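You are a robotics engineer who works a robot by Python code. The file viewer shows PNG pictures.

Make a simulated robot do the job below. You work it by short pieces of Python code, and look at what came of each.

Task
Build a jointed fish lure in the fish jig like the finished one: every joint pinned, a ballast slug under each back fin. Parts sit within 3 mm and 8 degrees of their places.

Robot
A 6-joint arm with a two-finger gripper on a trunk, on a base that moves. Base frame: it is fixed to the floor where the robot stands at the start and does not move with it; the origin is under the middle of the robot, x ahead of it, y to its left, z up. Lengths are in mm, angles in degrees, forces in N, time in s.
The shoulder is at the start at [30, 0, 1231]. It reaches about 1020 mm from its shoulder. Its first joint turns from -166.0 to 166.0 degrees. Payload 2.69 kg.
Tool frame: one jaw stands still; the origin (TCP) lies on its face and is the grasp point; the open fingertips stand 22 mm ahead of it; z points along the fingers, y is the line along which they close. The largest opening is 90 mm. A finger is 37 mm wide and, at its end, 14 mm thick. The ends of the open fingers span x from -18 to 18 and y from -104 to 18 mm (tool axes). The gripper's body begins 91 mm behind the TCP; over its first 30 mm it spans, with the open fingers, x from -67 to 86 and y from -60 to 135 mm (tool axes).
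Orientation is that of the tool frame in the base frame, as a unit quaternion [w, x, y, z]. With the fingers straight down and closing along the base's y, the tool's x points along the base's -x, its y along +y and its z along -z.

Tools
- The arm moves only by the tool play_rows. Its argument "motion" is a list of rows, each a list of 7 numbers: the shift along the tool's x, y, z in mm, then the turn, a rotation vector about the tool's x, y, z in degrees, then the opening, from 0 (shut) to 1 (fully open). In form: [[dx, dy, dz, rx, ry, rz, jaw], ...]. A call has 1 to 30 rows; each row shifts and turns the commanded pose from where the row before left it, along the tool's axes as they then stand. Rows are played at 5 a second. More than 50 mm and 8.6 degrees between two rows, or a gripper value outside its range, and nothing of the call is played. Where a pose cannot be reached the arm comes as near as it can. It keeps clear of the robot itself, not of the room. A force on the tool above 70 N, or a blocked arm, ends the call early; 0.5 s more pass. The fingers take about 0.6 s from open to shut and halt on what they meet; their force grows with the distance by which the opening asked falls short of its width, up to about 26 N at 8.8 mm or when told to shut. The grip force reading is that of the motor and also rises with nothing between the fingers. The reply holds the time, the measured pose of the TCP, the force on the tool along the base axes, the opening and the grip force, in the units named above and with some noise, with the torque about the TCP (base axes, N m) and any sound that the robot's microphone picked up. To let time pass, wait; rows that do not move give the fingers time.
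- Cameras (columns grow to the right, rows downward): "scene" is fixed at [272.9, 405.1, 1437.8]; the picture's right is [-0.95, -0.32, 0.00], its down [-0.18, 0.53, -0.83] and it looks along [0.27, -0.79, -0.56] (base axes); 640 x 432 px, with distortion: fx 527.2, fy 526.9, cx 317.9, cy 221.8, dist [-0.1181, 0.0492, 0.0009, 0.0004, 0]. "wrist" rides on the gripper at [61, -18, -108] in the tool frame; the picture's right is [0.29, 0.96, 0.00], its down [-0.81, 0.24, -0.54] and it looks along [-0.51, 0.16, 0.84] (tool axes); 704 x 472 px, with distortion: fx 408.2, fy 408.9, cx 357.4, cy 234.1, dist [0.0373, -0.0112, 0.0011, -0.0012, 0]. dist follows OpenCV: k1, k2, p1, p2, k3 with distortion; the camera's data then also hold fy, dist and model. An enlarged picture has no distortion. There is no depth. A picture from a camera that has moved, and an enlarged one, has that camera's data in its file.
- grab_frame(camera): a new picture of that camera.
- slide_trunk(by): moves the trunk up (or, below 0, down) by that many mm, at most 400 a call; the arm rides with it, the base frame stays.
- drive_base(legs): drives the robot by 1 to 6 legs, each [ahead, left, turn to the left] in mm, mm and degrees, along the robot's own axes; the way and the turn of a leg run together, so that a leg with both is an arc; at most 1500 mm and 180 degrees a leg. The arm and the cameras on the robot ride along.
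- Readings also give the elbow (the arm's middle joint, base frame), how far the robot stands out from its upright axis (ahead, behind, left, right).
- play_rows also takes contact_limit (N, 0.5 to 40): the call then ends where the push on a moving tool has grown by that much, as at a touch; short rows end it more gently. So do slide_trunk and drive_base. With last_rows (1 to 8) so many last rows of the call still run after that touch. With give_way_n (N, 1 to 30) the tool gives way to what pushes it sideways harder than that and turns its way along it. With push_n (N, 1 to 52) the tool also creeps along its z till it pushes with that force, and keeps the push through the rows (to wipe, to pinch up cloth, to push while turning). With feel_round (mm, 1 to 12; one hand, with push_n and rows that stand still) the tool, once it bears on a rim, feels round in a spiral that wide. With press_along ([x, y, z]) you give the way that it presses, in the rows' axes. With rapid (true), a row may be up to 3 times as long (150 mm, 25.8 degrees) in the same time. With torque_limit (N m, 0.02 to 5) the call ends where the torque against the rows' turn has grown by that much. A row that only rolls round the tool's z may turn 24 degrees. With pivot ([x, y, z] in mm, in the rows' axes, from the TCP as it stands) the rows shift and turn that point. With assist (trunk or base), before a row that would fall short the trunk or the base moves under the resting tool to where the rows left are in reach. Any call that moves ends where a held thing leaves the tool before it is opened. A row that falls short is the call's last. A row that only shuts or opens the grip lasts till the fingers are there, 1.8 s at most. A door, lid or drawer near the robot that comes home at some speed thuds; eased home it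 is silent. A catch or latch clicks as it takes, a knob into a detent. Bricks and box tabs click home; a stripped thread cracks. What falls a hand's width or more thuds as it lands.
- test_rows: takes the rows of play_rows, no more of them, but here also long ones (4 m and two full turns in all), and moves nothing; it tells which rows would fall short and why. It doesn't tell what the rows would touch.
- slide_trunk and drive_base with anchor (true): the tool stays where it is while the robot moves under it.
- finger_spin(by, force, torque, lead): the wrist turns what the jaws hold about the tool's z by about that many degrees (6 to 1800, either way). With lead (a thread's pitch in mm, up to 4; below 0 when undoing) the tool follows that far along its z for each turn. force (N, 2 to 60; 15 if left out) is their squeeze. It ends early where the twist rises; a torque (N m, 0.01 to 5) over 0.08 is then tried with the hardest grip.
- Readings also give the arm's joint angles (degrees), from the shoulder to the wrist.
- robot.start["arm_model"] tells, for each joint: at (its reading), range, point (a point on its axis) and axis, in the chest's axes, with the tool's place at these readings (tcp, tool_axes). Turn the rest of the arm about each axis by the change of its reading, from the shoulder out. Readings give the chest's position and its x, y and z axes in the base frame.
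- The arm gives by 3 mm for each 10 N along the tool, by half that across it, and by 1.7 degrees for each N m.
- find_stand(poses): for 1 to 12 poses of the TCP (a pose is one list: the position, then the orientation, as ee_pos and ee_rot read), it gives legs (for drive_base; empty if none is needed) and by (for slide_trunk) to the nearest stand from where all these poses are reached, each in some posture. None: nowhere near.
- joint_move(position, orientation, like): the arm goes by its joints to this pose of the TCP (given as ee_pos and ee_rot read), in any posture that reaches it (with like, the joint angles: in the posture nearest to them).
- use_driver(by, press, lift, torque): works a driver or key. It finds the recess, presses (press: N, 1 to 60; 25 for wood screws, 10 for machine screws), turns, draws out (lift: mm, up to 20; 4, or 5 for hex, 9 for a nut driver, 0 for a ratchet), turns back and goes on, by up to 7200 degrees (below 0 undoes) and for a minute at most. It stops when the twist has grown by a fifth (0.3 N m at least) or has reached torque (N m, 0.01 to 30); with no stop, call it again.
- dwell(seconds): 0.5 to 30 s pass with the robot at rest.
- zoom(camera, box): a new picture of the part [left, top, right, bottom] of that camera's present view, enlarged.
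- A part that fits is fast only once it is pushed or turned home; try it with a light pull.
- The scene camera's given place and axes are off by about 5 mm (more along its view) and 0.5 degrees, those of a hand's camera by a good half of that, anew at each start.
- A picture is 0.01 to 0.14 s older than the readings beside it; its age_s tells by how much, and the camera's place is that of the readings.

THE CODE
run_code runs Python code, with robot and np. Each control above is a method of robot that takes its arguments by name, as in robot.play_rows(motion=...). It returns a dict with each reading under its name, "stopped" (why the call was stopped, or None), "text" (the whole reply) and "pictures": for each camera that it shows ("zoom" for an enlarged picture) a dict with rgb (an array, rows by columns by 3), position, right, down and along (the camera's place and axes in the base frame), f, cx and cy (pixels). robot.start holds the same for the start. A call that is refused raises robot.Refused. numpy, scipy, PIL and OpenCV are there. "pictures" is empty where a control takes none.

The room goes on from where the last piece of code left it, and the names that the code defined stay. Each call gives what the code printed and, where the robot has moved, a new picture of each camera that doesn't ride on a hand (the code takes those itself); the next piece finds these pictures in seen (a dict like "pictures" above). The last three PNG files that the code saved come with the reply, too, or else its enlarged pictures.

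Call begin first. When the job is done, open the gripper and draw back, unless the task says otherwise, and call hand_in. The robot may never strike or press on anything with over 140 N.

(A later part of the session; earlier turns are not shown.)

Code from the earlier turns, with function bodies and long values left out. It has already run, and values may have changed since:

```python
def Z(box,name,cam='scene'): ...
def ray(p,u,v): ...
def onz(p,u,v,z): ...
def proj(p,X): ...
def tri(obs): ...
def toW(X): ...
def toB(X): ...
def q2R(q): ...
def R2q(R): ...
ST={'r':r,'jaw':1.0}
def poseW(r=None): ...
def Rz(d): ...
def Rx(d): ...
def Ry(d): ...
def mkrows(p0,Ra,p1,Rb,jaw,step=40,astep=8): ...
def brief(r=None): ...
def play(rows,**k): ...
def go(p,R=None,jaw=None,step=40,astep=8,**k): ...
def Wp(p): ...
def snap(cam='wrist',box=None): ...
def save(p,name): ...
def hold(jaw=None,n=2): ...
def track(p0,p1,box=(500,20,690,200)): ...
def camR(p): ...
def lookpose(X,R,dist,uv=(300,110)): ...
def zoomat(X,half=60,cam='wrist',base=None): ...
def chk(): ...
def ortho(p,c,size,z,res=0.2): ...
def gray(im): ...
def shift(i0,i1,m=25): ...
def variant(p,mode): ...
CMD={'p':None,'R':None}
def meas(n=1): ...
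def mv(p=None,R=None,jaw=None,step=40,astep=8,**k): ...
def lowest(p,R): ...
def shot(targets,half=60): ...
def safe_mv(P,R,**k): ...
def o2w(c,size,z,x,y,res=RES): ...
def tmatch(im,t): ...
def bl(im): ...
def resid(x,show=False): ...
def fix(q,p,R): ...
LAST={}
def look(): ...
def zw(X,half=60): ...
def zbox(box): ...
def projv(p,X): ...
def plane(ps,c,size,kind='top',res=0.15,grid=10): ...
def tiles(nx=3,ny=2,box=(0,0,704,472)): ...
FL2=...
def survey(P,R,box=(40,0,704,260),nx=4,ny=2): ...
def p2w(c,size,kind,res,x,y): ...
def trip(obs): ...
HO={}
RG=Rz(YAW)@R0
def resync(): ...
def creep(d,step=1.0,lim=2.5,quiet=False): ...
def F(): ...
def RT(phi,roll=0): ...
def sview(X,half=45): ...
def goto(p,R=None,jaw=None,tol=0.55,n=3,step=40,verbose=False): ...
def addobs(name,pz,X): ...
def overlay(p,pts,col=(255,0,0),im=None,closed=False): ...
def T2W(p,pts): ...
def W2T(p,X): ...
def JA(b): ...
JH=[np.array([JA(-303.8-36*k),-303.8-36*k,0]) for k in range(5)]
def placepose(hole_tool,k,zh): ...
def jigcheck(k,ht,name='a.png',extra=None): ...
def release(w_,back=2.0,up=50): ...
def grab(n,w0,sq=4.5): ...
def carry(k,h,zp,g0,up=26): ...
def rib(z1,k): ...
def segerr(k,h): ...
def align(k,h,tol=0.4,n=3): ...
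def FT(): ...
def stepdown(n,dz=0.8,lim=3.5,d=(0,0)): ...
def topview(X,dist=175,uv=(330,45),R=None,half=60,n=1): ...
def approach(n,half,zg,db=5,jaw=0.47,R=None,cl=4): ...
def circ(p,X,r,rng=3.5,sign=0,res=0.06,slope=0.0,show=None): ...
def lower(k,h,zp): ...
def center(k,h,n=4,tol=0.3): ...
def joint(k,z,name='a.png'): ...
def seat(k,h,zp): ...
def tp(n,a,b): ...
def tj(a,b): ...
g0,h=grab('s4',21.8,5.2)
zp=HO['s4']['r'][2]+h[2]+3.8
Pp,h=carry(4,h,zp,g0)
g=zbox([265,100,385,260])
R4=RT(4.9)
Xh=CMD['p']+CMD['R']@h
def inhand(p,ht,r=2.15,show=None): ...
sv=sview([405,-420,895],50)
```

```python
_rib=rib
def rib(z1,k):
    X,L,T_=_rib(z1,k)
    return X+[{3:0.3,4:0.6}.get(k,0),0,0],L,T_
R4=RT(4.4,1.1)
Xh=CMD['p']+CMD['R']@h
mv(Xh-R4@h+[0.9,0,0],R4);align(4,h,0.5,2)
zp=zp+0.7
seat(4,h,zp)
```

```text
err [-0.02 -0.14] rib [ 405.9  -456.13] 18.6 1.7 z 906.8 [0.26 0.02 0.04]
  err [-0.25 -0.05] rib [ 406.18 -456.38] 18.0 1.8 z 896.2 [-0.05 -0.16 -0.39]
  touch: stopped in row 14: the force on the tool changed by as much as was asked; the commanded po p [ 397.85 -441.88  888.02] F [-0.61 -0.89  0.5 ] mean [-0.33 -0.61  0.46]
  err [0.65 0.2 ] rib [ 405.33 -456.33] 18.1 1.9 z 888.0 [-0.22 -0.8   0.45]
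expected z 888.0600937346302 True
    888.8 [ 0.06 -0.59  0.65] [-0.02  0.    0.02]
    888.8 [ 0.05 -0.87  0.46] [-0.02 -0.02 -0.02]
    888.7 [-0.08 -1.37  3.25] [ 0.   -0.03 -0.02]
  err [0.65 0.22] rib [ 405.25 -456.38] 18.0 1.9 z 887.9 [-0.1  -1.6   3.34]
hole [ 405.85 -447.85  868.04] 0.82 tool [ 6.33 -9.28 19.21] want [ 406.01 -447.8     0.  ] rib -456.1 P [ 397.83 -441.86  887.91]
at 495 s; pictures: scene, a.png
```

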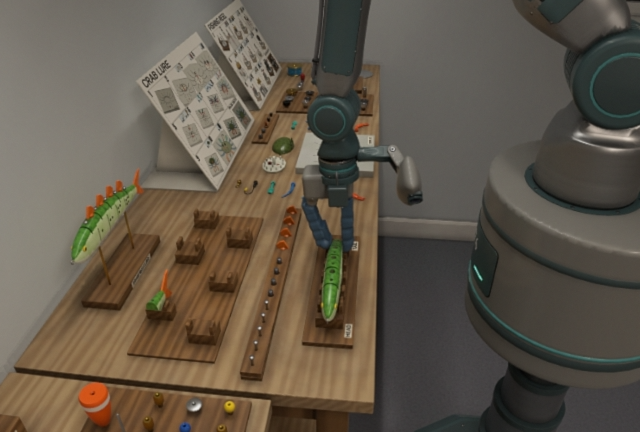

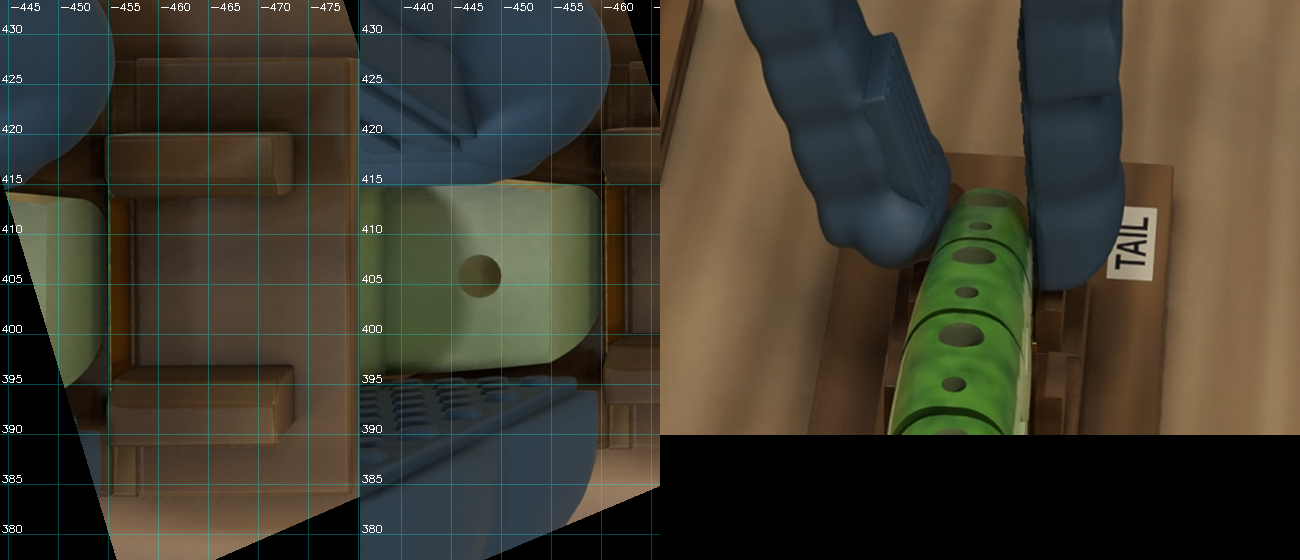

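```python
release(30);mv(CMD['p']+[0,0,30],RG);joint(3,885)
mv(CMD['p']+[0,0,10],RG)
tf=HO['tail']['f'];Pt=np.array([683.2,-285.7-20.5,870.5])
mv([Pt[0]-4,Pt[1],965],RG,jaw=0.22);goto(Pt+[-4,0,50],RG,step=15,n=2,tol=0.8)
zz=zw([684.6,-280,870],110);X,s_=circ(zz,tf,2.6,slope=0.33);print(X,s_)
save(np.hstack([plane(zz,[684.6,-280,868],(100,40),'top',0.12,5)]),'b.png');save(LAST['b'],'c.png')
```

```text
cam off [  -0.49   -1.06 1075.91]
[ 685.07 -249.78  878.36] 0.8067556619644165
at 507 s; pictures: scene, a.png, b.png, c.png
```

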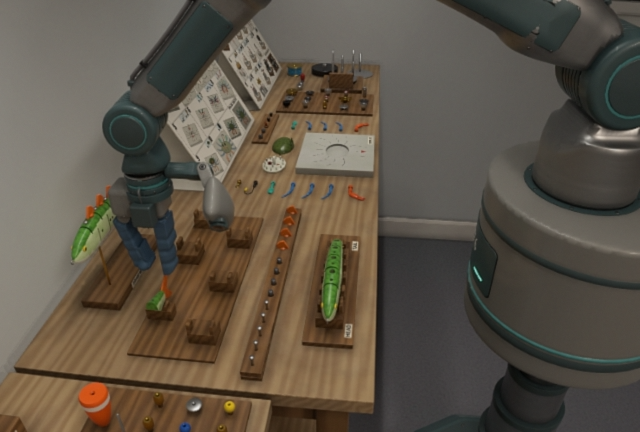

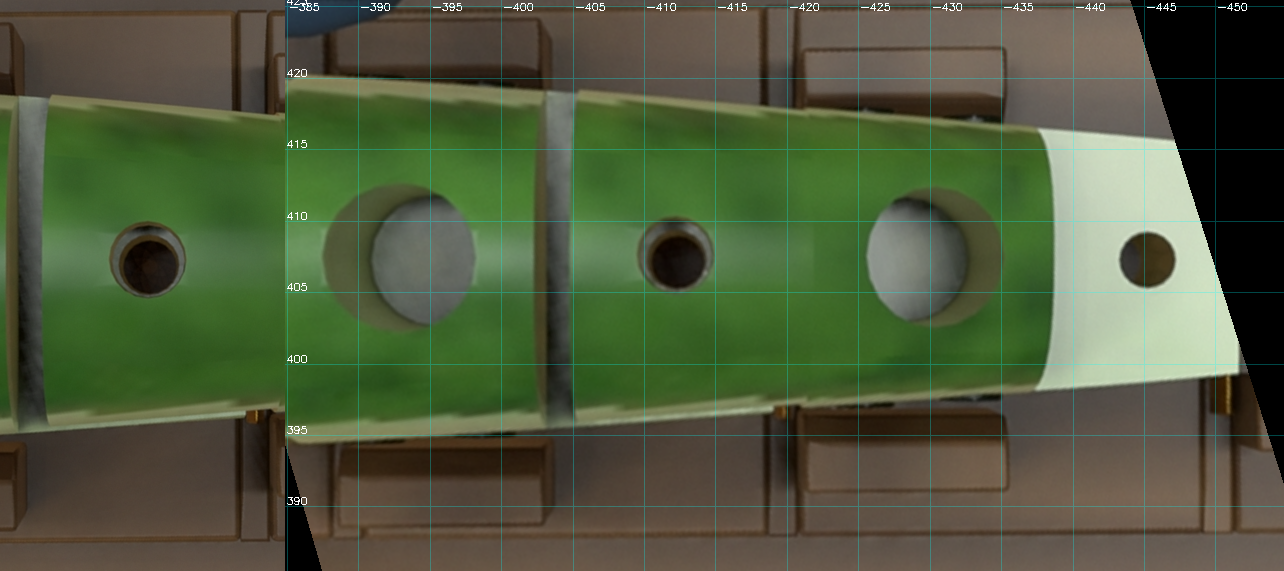

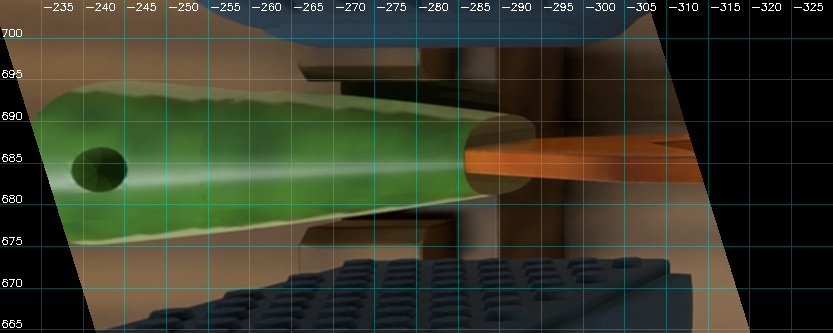

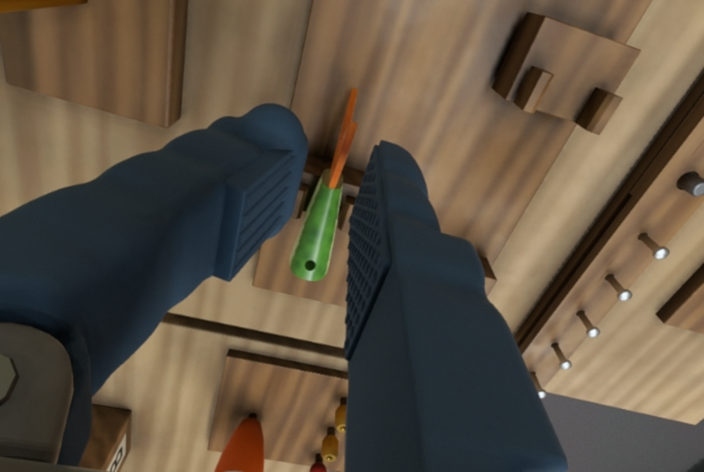

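```python
def tailhole(X0=None,ht=None):
    look();X0=T2W(LAST['b'],ht) if X0 is None else X0
    zz=zw(X0,60);X,s_=circ(zz,X0,2.6,slope=0.33);return X,W2T(zz,X),round(s_,2)
t=creep(Pt+[-4,0,0]-CMD['p'],3.0,3.0)
X,ht,s_=tailhole(tf);print(X,ht,s_,F(),LAST['p'])
d=-ht[1]-1.1
if not t and 0<d<7:
    mv(CMD['p']+[d,0,0],step=1.5);X,ht,s_=tailhole(tf);print(X,ht,s_,F(),LAST['p'])
save(np.hstack([zbox([260,90,440,330])['rgb'][:435],sview([685,-285,870])['rgb'][:435]]),'b.png')
```

```text
[ 684.35 -249.78  878.36] [-55.78  -5.77  -5.54] 0.82 [-0.02 -0.03 -0.06] [ 678.99 -305.61  872.82]
[ 684.35 -250.02  878.28] [-55.83   0.35  -6.55] 0.82 [0.23 0.1  0.18] [ 685.11 -305.85  871.72]
at 514 s; pictures: scene, b.png
```

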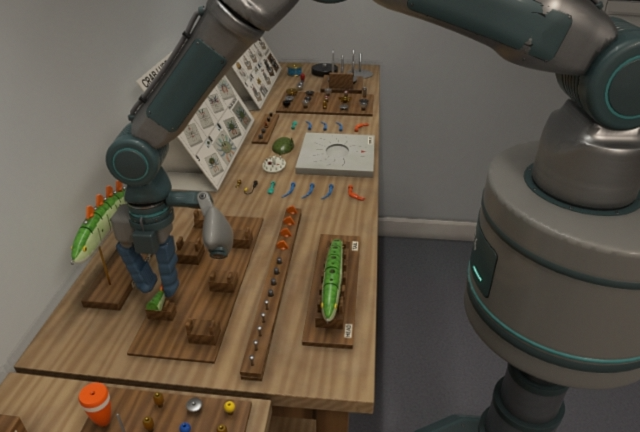

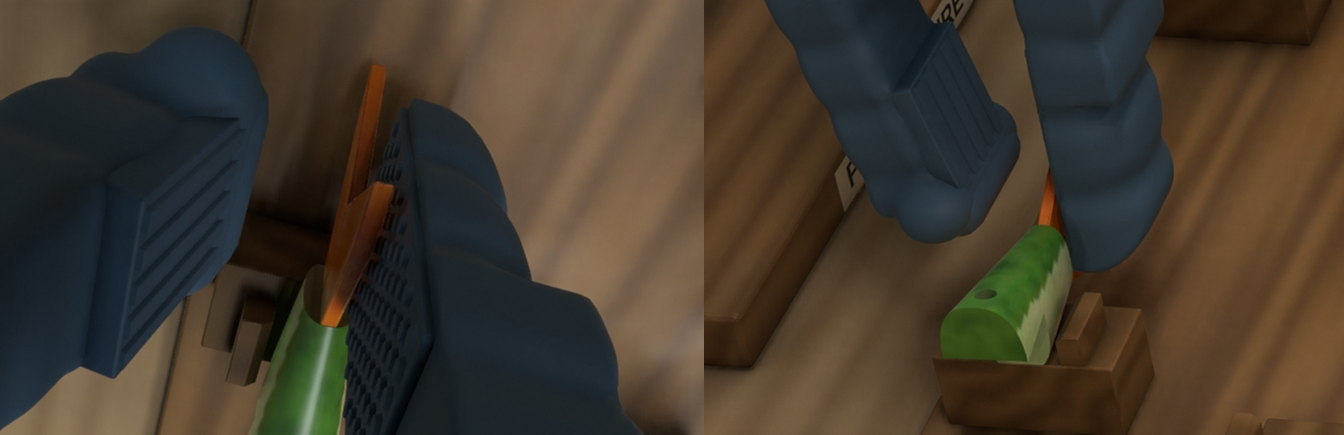

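```python
mv(CMD['p']+[-1.1,0,-0.6]);X,ht,s_=tailhole(tf);print(X,ht,s_,F(),LAST['p'])
hold(8/90,3);hold(4.5/90,3);print(F(),ST['r']['gripper_width'],ST['r']['grip_force'])
hold(0.0,3);print(F(),ST['r']['gripper_width'],ST['r']['grip_force'])
X,ht,s_=tailhole(tf);print(X,ht,s_,LAST['p']);zt0=LAST['p'][2]
TB=[260,90,440,330]
save(np.hstack([zbox(TB)['rgb'][:435],sview([685,-285,870])['rgb'][:435]]),'b.png')
```

```text
[ 683.75 -250.44  878.14] [-55.09  -0.57  -7.38] 0.81 [0.02 0.3  0.17] [ 683.59 -305.53  870.7 ]
[-0.05 -0.13 -0.06] 2.5 3.4
[ 0.32  0.12 -0.05] 2.5 3.7
[ 683.03 -249.66  878.4 ] [-55.42  -0.91  -7.24] 0.8 [ 682.61 -305.09  871.1 ]
at 525 s; pictures: scene, b.png
```

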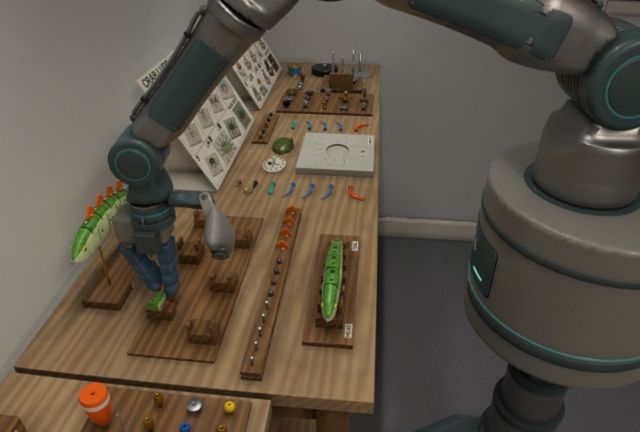

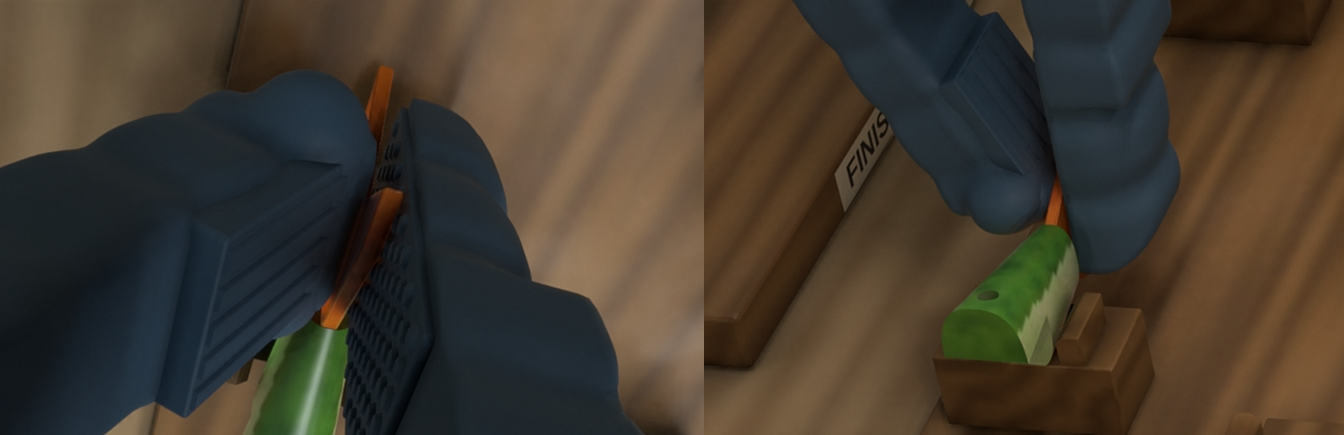

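```python
for i in range(3):
    r=hold(0.0,5);print(r['time_s'],r['gripper_width'],r['grip_force'])
print(r['text'])
```

```text
525.8 2.5 3.2
526.9 2.5 3.4
528.0 2.5 3.0
time_s: 528.0
ee_pos: [732.9, -146.8, 871.7]
ee_rot: [-0.002, 0.784, -0.621, 0.001]
contact_force: [0.3, -0.9, -1.0]
mean force: [-0.22, -0.2, -0.2]
wrist_torque: [-0.01, -0.01, 0.0]
gripper_width: 2.5
grip_force: 3.0
joint angles: [-6.1, 63.7, 0.0, 76.5, 0.0, 39.3, -84.2]
elbow: [472.1, -236.6, 1375.4]
joints allow a turn about the tool's z of: [250.0, -80.0]
trunk travel left (down, up): [-300.0, 240.0]
robot x, y, heading: [83.4, -364.5, 12.7]
stands out: [742.0, 270.0, 270.0, 270.0]
chest position: [87.8, -365.0, 1230.1]
chest axes: [[0.9749, 0.2228, -0.0041], [-0.2228, 0.9749, -0.0004], [0.0039, 0.0013, 1.0]]
at 528 s; pictures: scene
```

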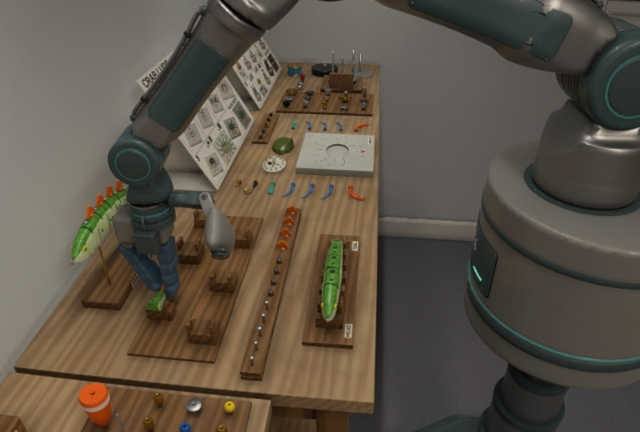

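```python
r=hold(9/90,3);print(r['gripper_width'],r['grip_force'])
r=hold(0.0,1);print(r['gripper_width'],r['grip_force'])
for i in range(2):
    r=hold(0.0,4);print(r['time_s'],r['gripper_width'],r['grip_force'])
X,ht,s_=tailhole(tf);print(X,ht,s_,LAST['p'],F());zt0=LAST['p'][2];t0=zbox(TB)
save(np.hstack([t0['rgb'][:435],sview([685,-285,870])['rgb'][:435]]),'b.png')
```

```text
7.9 0.0
3.4 23.0
530.3 3.4 23.1
531.2 3.4 22.8
[ 683.21 -249.72  878.38] [-55.25  -0.29  -7.28] 0.82 [ 683.37 -304.98  871.12] [-0.25 -0.12 -0.03]
at 532 s; pictures: scene, b.png
```

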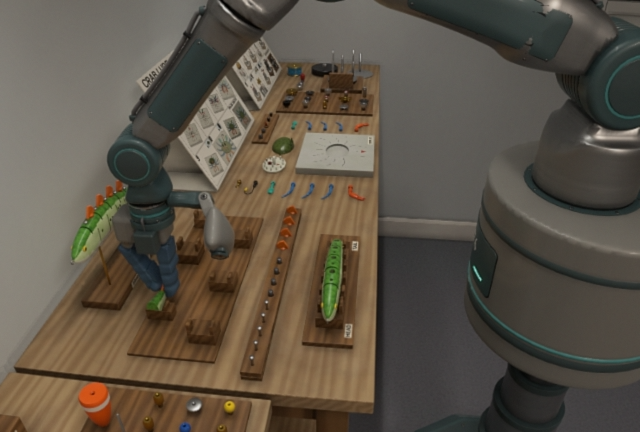

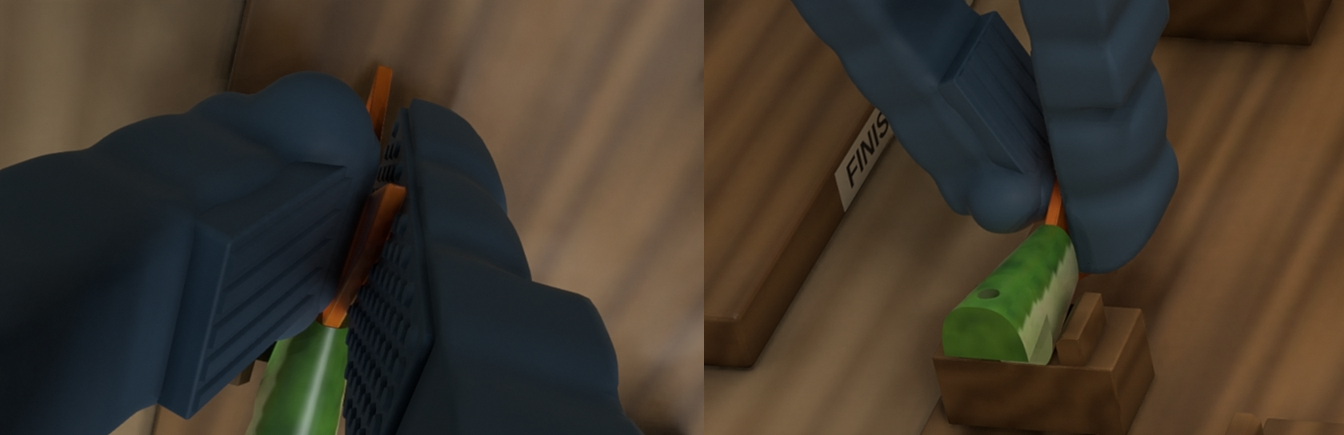

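```python
mv(CMD['p']+[0,0,5],step=2);X,h2,s_=tailhole(ht=ht);print(h2,s_,F())
mv([CMD['p'][0],CMD['p'][1],965],step=15)
ztp=zt0+3.7
Ptp=np.array([JH[4][0],JH[4][1]+0.2,0])-RG@ht;Ptp[2]=ztp;print(Ptp)
mv([Ptp[0],Ptp[1]-4,965],RG);goto(Ptp+[0,-3,30],RG,step=15,n=2,tol=0.7)
X,h2,s_=tailhole(ht=ht);print(X,h2,s_,F());t1=zbox(TB)
save(np.hstack([t0['rgb'],t1['rgb']]),'b.png')
sv=sview([405,-455,890],50)
save(np.hstack([plane(sv,[405.5,-444,895],(50,50),'front',0.1,5),plane(t1,[405.5,-468,X[2]-8],(70,50),'top',0.1,5)]),'a.png')
```

```text
[-55.25  -0.29  -7.28] 0.81 [ 0.27  0.21 -0.09]
[ 406.03 -502.85  874.82]
[ 406.44 -450.04  912.2 ] [-55.25  -0.35  -7.28] 0.84 [ 0.08  0.07 -0.39]
at 543 s; pictures: scene, b.png, a.png
```

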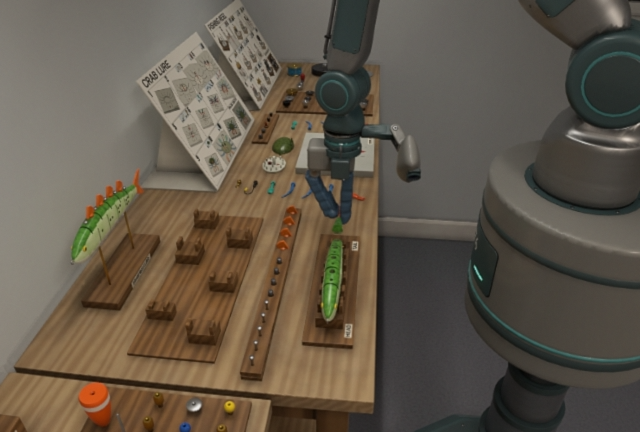

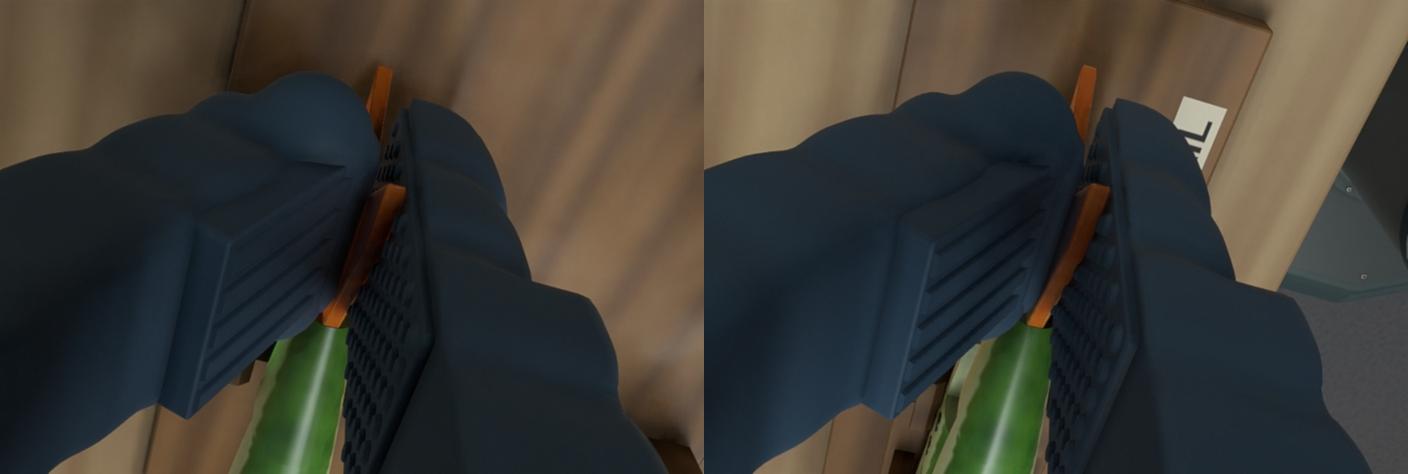

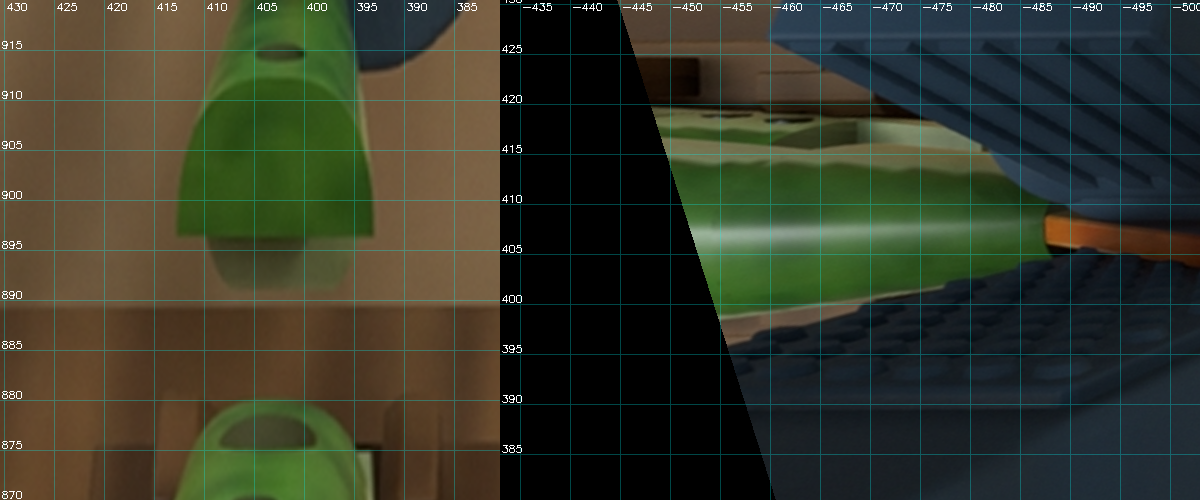

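```python
t=creep(Ptp+[-0.2,-1.5,12]-CMD['p'],3,2.5);X,h2,s_=tailhole(ht=ht);print(X,h2,s_,F(),LAST['p'])
e=X-[406.0,-448.8,0];mv(CMD['p']-0.8*e*[1,1,0]);X,h2,s_=tailhole(ht=ht);print(X,F())
t=creep([0,0,-15],0.7,2.2);X,h2,s_=tailhole(ht=ht);print(X,h2,s_,FT(),LAST['p'],ztp)
save(np.hstack([zbox([270,150,400,350])['rgb'][:435],sview([405,-455,875],36)['rgb'][:435]]),'b.png')
```

```text
[ 406.51 -448.    893.27] [-55.25  -0.35  -7.28] 0.84 [ 0.1  -0.03  0.  ] [ 406.59 -503.25  885.98]
[ 406.32 -448.74  893.19] [-0.   -0.01 -0.02]
  touch: stopped in row 17: the force on the tool changed by as much as was asked; the commanded po p [ 406.52 -504.4   874.78] F [-0.21 -0.47  0.1 ] mean [ 0.28 -0.24  0.51]
[ 406.44 -449.1   882.17] [-55.31  -0.35  -7.3 ] 0.84 (array([ 0.39, -0.05,  0.58]), array([ 0.06, -0.01, -0.01])) [ 406.51 -504.4   874.78] 874.8158832371065
at 553 s; pictures: scene, b.png
```

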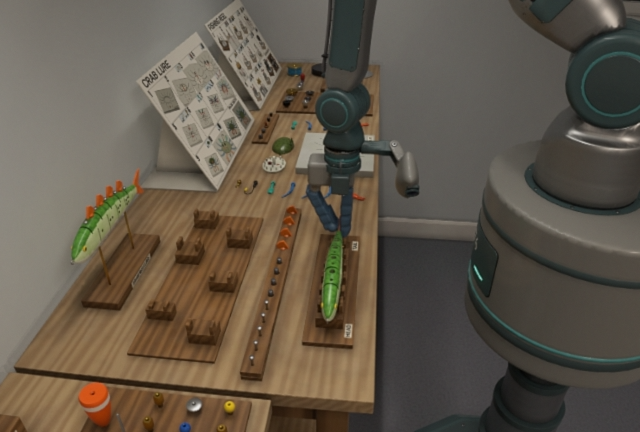

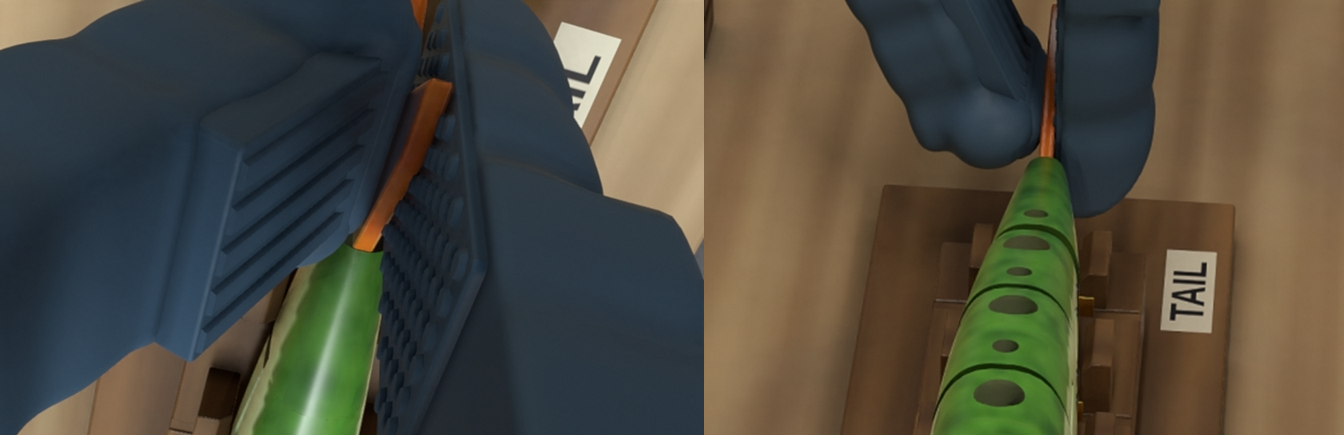

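```python
for i in range(5):
    mv(CMD['p']+[-0.1,0.7,0.1]);f,tq=FT();X,h2,s_=tailhole(ht=ht);Xp,sp=circ(zw([406,-430,887],60),[406,-429.8,886.9],5.2,slope=0.36);print(f,tq,X,h2,'rel',X-Xp,round(sp,2))
    if f[1]<-1.3: break
```

```text
[ 0.05 -0.2   0.67] [ 0.02  0.03 -0.03] [ 406.43 -449.1   882.17] [-55.31  -0.35  -7.3 ] rel [ -0.89 -19.42  -4.77] 0.29
[-0.07 -2.56  0.56] [-0.02 -0.02 -0.01] [ 405.52 -448.81  882.51] [-55.31  -0.41  -7.3 ] rel [ -0.96 -19.25  -4.48] 0.3
at 556 s; pictures: scene, 1317_zoom.png, 1322_zoom.png, 1323_zoom.png
```

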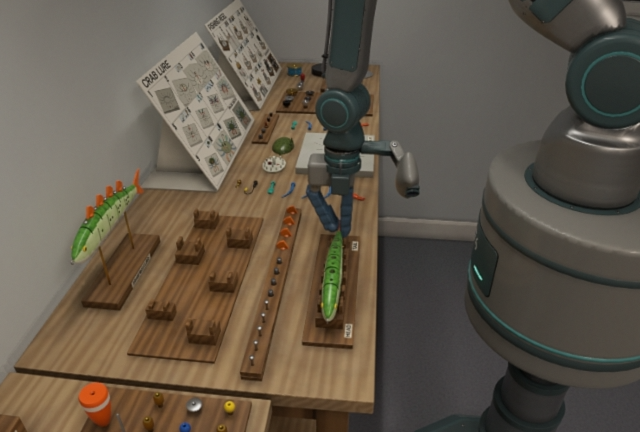

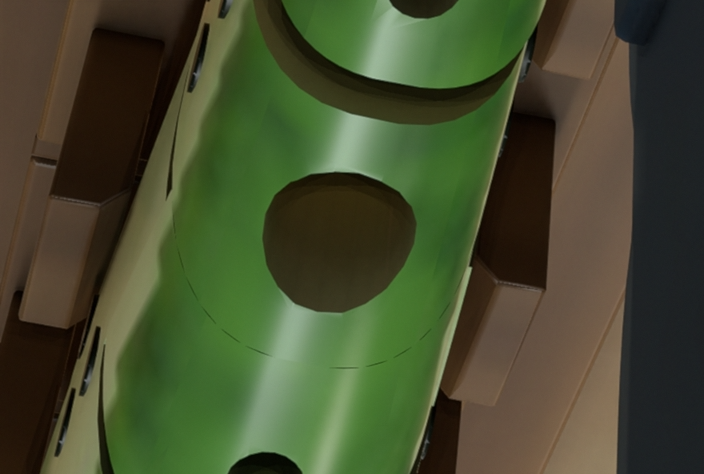

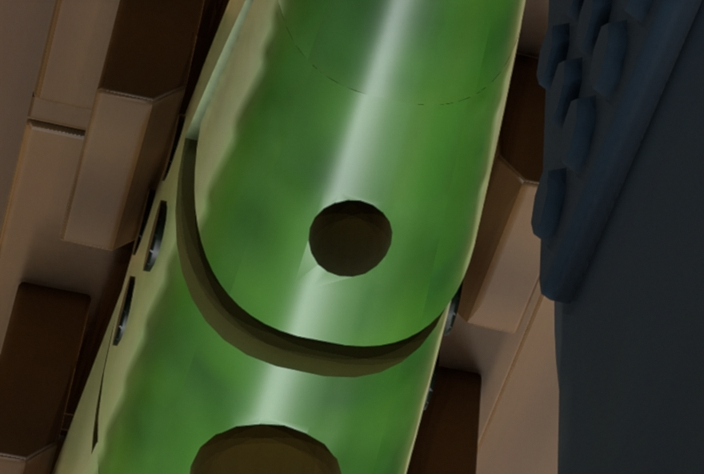

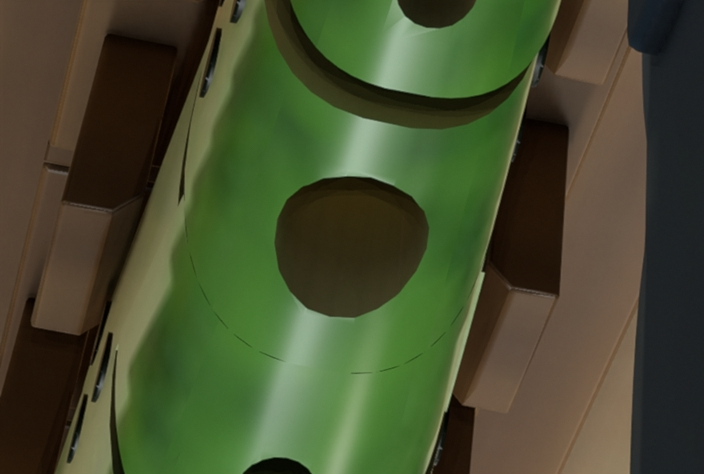

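```python
mv(CMD['p']+[0,-0.45,-0.2]);print(FT())
hold(16/90,3);mv(CMD['p']+[-3,0,0.5]);mv(CMD['p']+[0,0,20],step=5);mv(CMD['p']+[0,0,60],step=20,jaw=0.45)
joint(4,875)
```

```text
(array([ 0.34, -1.01,  0.78]), array([ 0.  , -0.03, -0.04]))
cam off [  -0.19    0.42 1064.88]
at 563 s; pictures: scene, a.png
```

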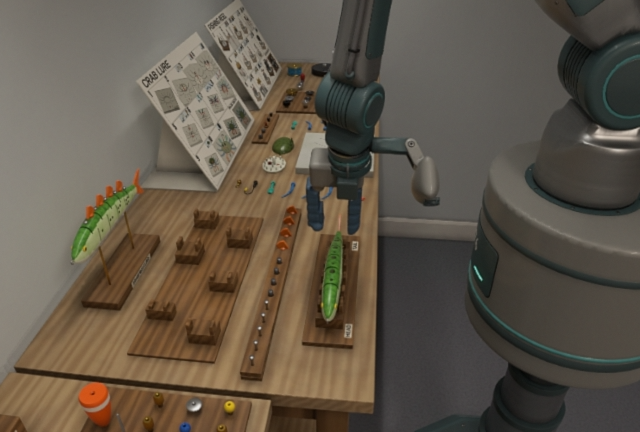

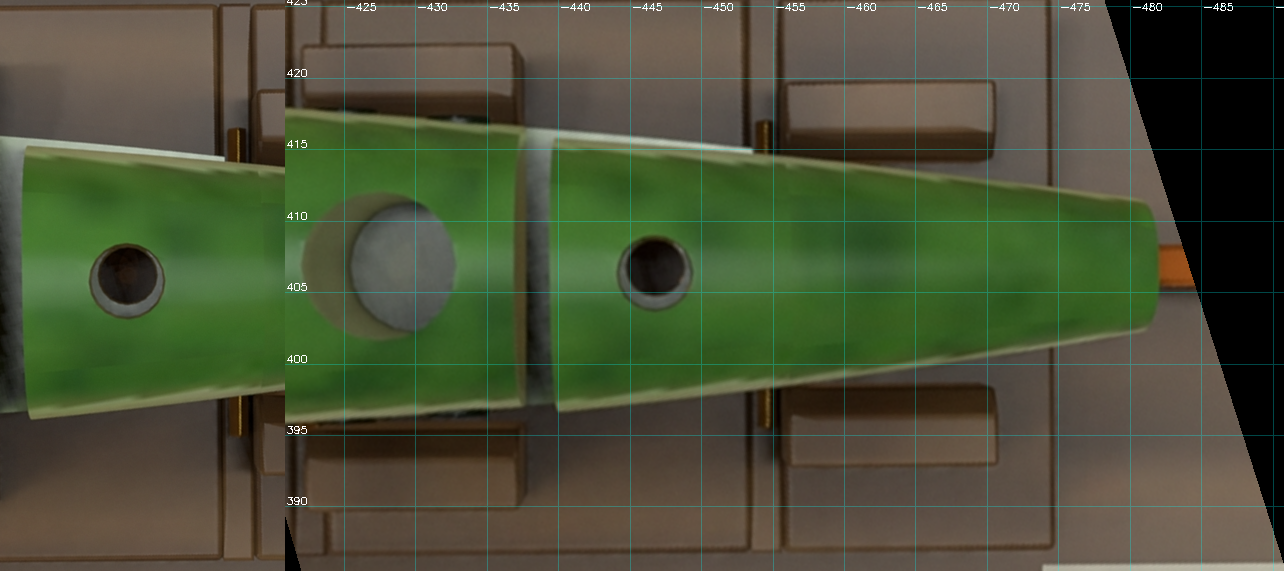

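```python
mv([480,-500,960],RG,jaw=0.8)
RV=[]
for b_ in(-590,-520,-450,-380,-310,-240):
    goto([478,b_,925],RG,n=1,tol=1);RV.append({'b':LAST['b'],'t':[zbox([160,0,400,160]),zbox([160,140,370,280]),zbox([140,260,350,400])]})
save(RV[4]['b'],'a.png')
save(np.vstack([plane(RV[i]['t'],[505,-290,838],(300,44),'top',0.2) for i in(3,4,5)]),'b.png')
save(np.vstack([plane(RV[i]['t'],[505,-480,838],(300,44),'top',0.2) for i in(0,1,2)]),'c.png')
```

```text
at 580 s; pictures: scene, a.png, b.png, c.png
```

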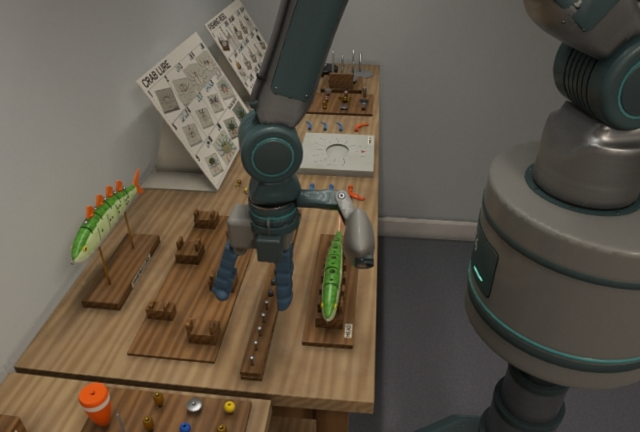

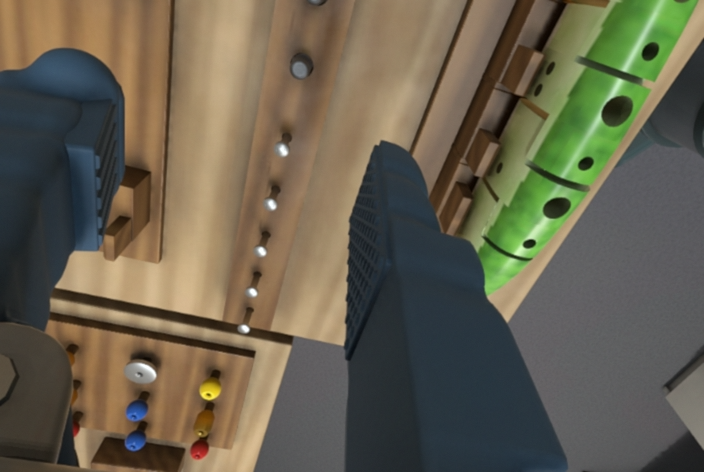

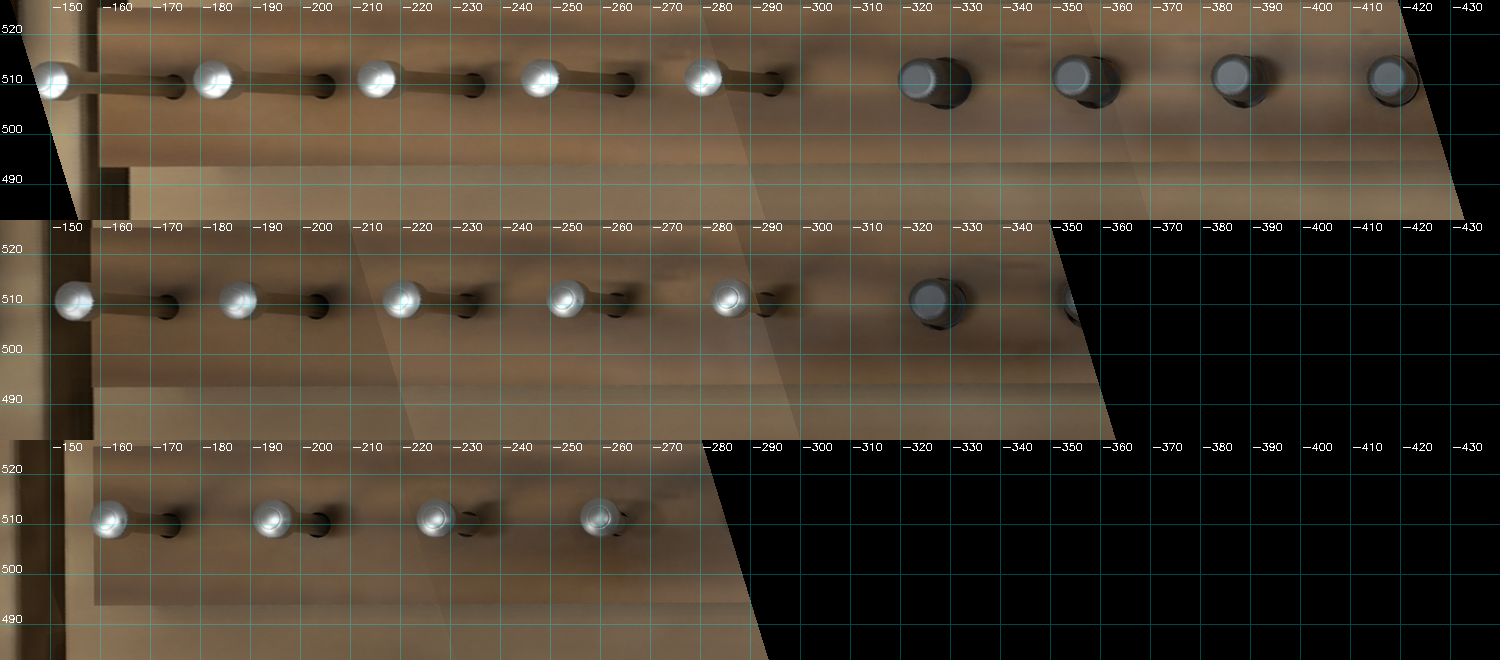

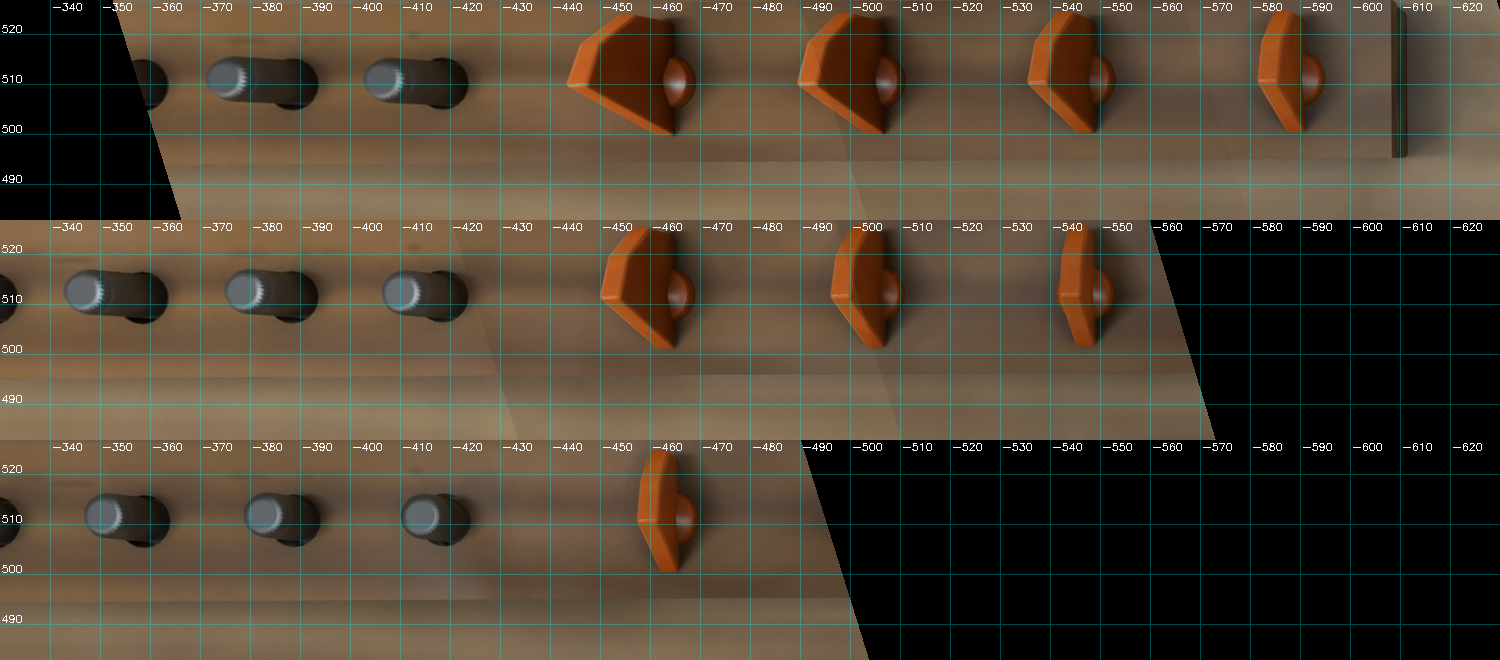

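```python
RK=838.0
def RA(b): return 509.8+(-174-b)*0.0045
PINS=[np.array([RA(-174-30*i),-174-30*i,854.2]) for i in range(5)]
RP=RT(12)
hp=np.array([7.0,-3.3,0]);
def pinpose(X,hp,ztcp,R):
    h=hp.copy();h[2]=(X[2]-ztcp-R[2,0]*h[0]-R[2,1]*h[1])/R[2,2];return X-R@h,h
Pq,hq=pinpose(PINS[0],hp,860.7,RP);print(Pq,hq)
mv([Pq[0]-3,Pq[1],915],RP,jaw=15/90);goto(Pq+[-3,0,22],RP,n=2,tol=0.7,step=12)
zz=zw(PINS[0]-[0,0,6],60);X,s_=circ(zz,PINS[0],3.5);print(X,s_)
sv=sview(PINS[0]+[0,0,5],54)
save(np.hstack([zz['rgb'][:435],sv['rgb'][:435]]),'a.png')
save(np.hstack([plane(FL2,[798,-447,962],(24,20),'side',0.05,2),plane(FL2,[798,-429,975],(30,30),'side',0.075,2)]),'b.png')
```

```text
[ 507.77 -167.01  860.7 ] [ 7.   -3.3   5.94]
[ 509.08 -173.16  854.2 ] 0.7847532033920288
at 585 s; pictures: scene, a.png, b.png
```

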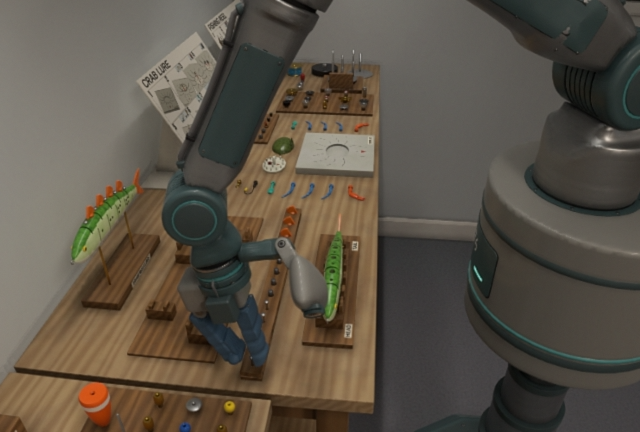

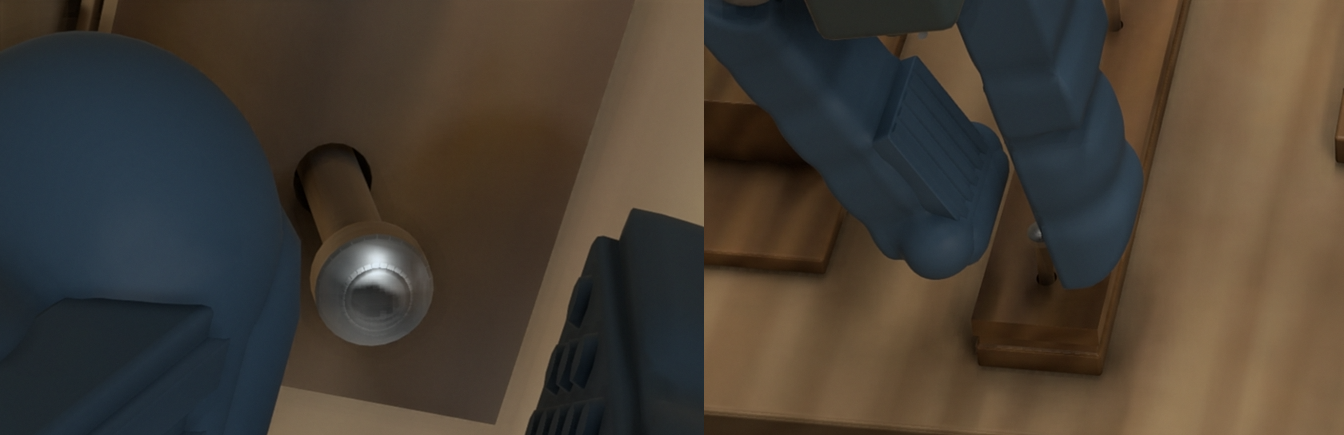

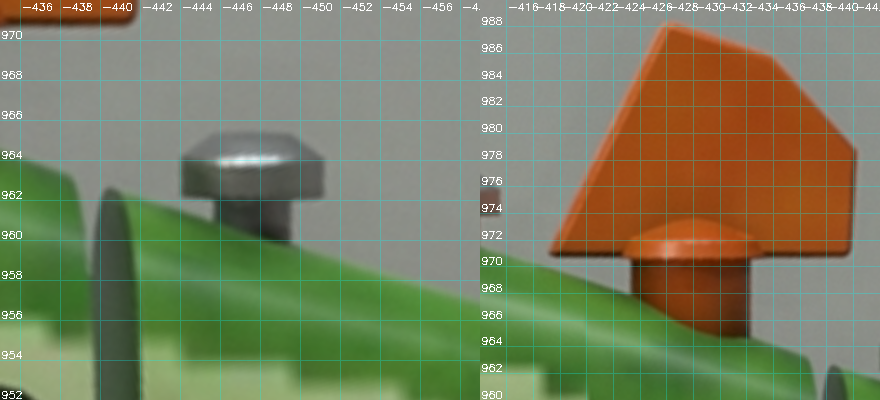

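```python
ZH=855.2
def pinhead(X):
    look();X=np.array([X[0],X[1],ZH]);zz=zw(X,60);Y,s_=circ(zz,X,3.5);return Y,W2T(zz,Y),round(s_,2)
t=creep(Pq+[-3,0,3]-CMD['p'],2.5,2.5)
Y,h,s_=pinhead(PINS[0]);print(Y,h,s_,LAST['p'])
t=creep([0,0,-7],0.6,2.0);zt=LAST['p'][2];Y,h,s_=pinhead(PINS[0]);print(t,Y,h,s_,LAST['p'],F())
mv(CMD['p']+[0,0,1.2]);Y,h,s_=pinhead(PINS[0]);print(Y,h,s_,LAST['p'],F())
def both(X,half=60,name='a.png',box=None):
    zz=zw(X,half) if box is None else zbox(box);sv=sview(X,54)
    save(np.hstack([zz['rgb'][:435],sv['rgb'][:435]]),name);return zz,sv
both(PINS[0]-[0,0,4])
```

```text
[ 508.6  -173.52  855.2 ] [ 6.74 -5.15  6.57] 0.83 [ 504.93 -166.82  862.73]
  touch: stopped in row 9: the force on the tool changed by as much as was asked; the commanded pos p [ 505.65 -165.88  858.87] F [-0.82 -0.43  1.9 ] mean [-0.35 -0.86  1.6 ]
True [ 509.5  -173.16  855.2 ] [ 7.55 -4.43  2.78] 0.8 [ 505.71 -165.64  858.86] [ 0.16 -1.24  1.28]
[ 509.5  -174.12  855.2 ] [ 7.54 -4.57  2.9 ] 0.8 [ 505.6  -166.61  859.02] [ 0.32 -0.13  0.07]
at 593 s; pictures: scene, a.png
```

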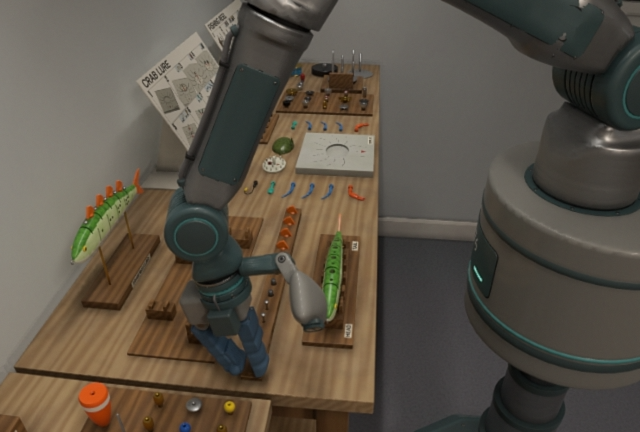

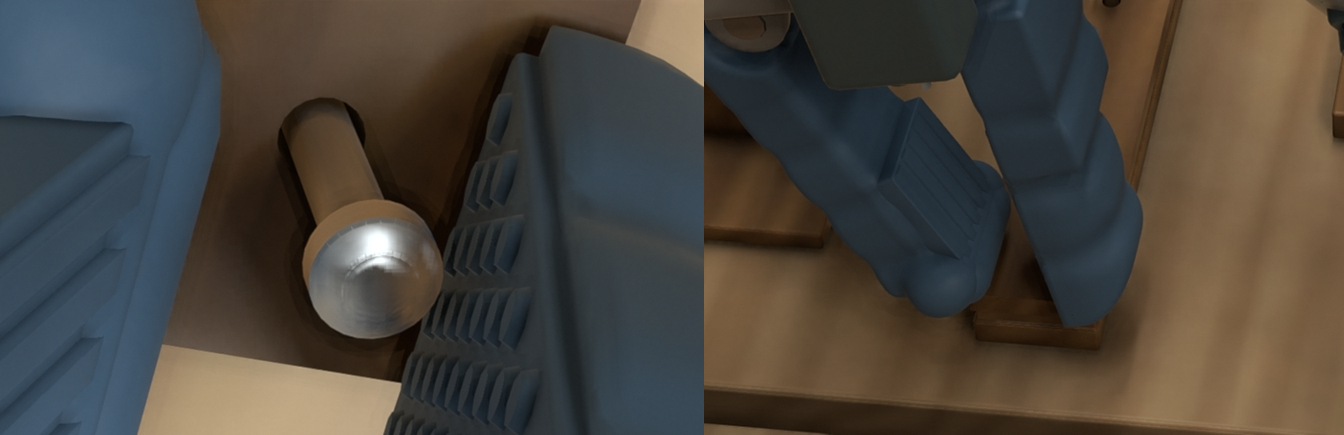

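```python
mv(CMD['p']+[1.3,0,0.9]);Y,h,s_=pinhead(PINS[0]);print(Y,h,s_,LAST['p'],F())
hold(10/90,2);Y,h,s_=pinhead(PINS[0]);print(Y,h,s_,LAST['p'],F(),ST['r']['gripper_width'])
hold(2.5/90,3);Y,h,s_=pinhead(PINS[0]);print(Y,h,s_,LAST['p'],F(),ST['r']['gripper_width'],ST['r']['grip_force'])
PB=[310,95,420,200]
a0=zbox(PB)
t=creep([0,0,5],1.0,4.0);look();a1=zbox(PB);print(t,F(),ST['r']['gripper_width'],ST['r']['grip_force'])
save(np.hstack([a0['rgb'],a1['rgb']]),'a.png')
```

```text
[ 510.04 -173.88  855.2 ] [ 7.3  -3.29  4.36] 0.76 [ 507.71 -166.6   860.18] [ 0.01  0.09 -0.05]
[ 509.86 -173.76  855.2 ] [ 7.86 -3.41  4.49] 0.76 [ 507.44 -165.92  860.32] [0.2  0.15 0.17] 9.3
[ 508.42 -170.82  855.2 ] [ 4.47 -1.98  4.81] 0.51 [ 507.44 -166.37  860.32] [ 0.45 -0.2   0.1 ] 6.5 8.3
False [-0.12 -0.02 -0.36] 5.1 7.1
at 601 s; pictures: scene, a.png
```

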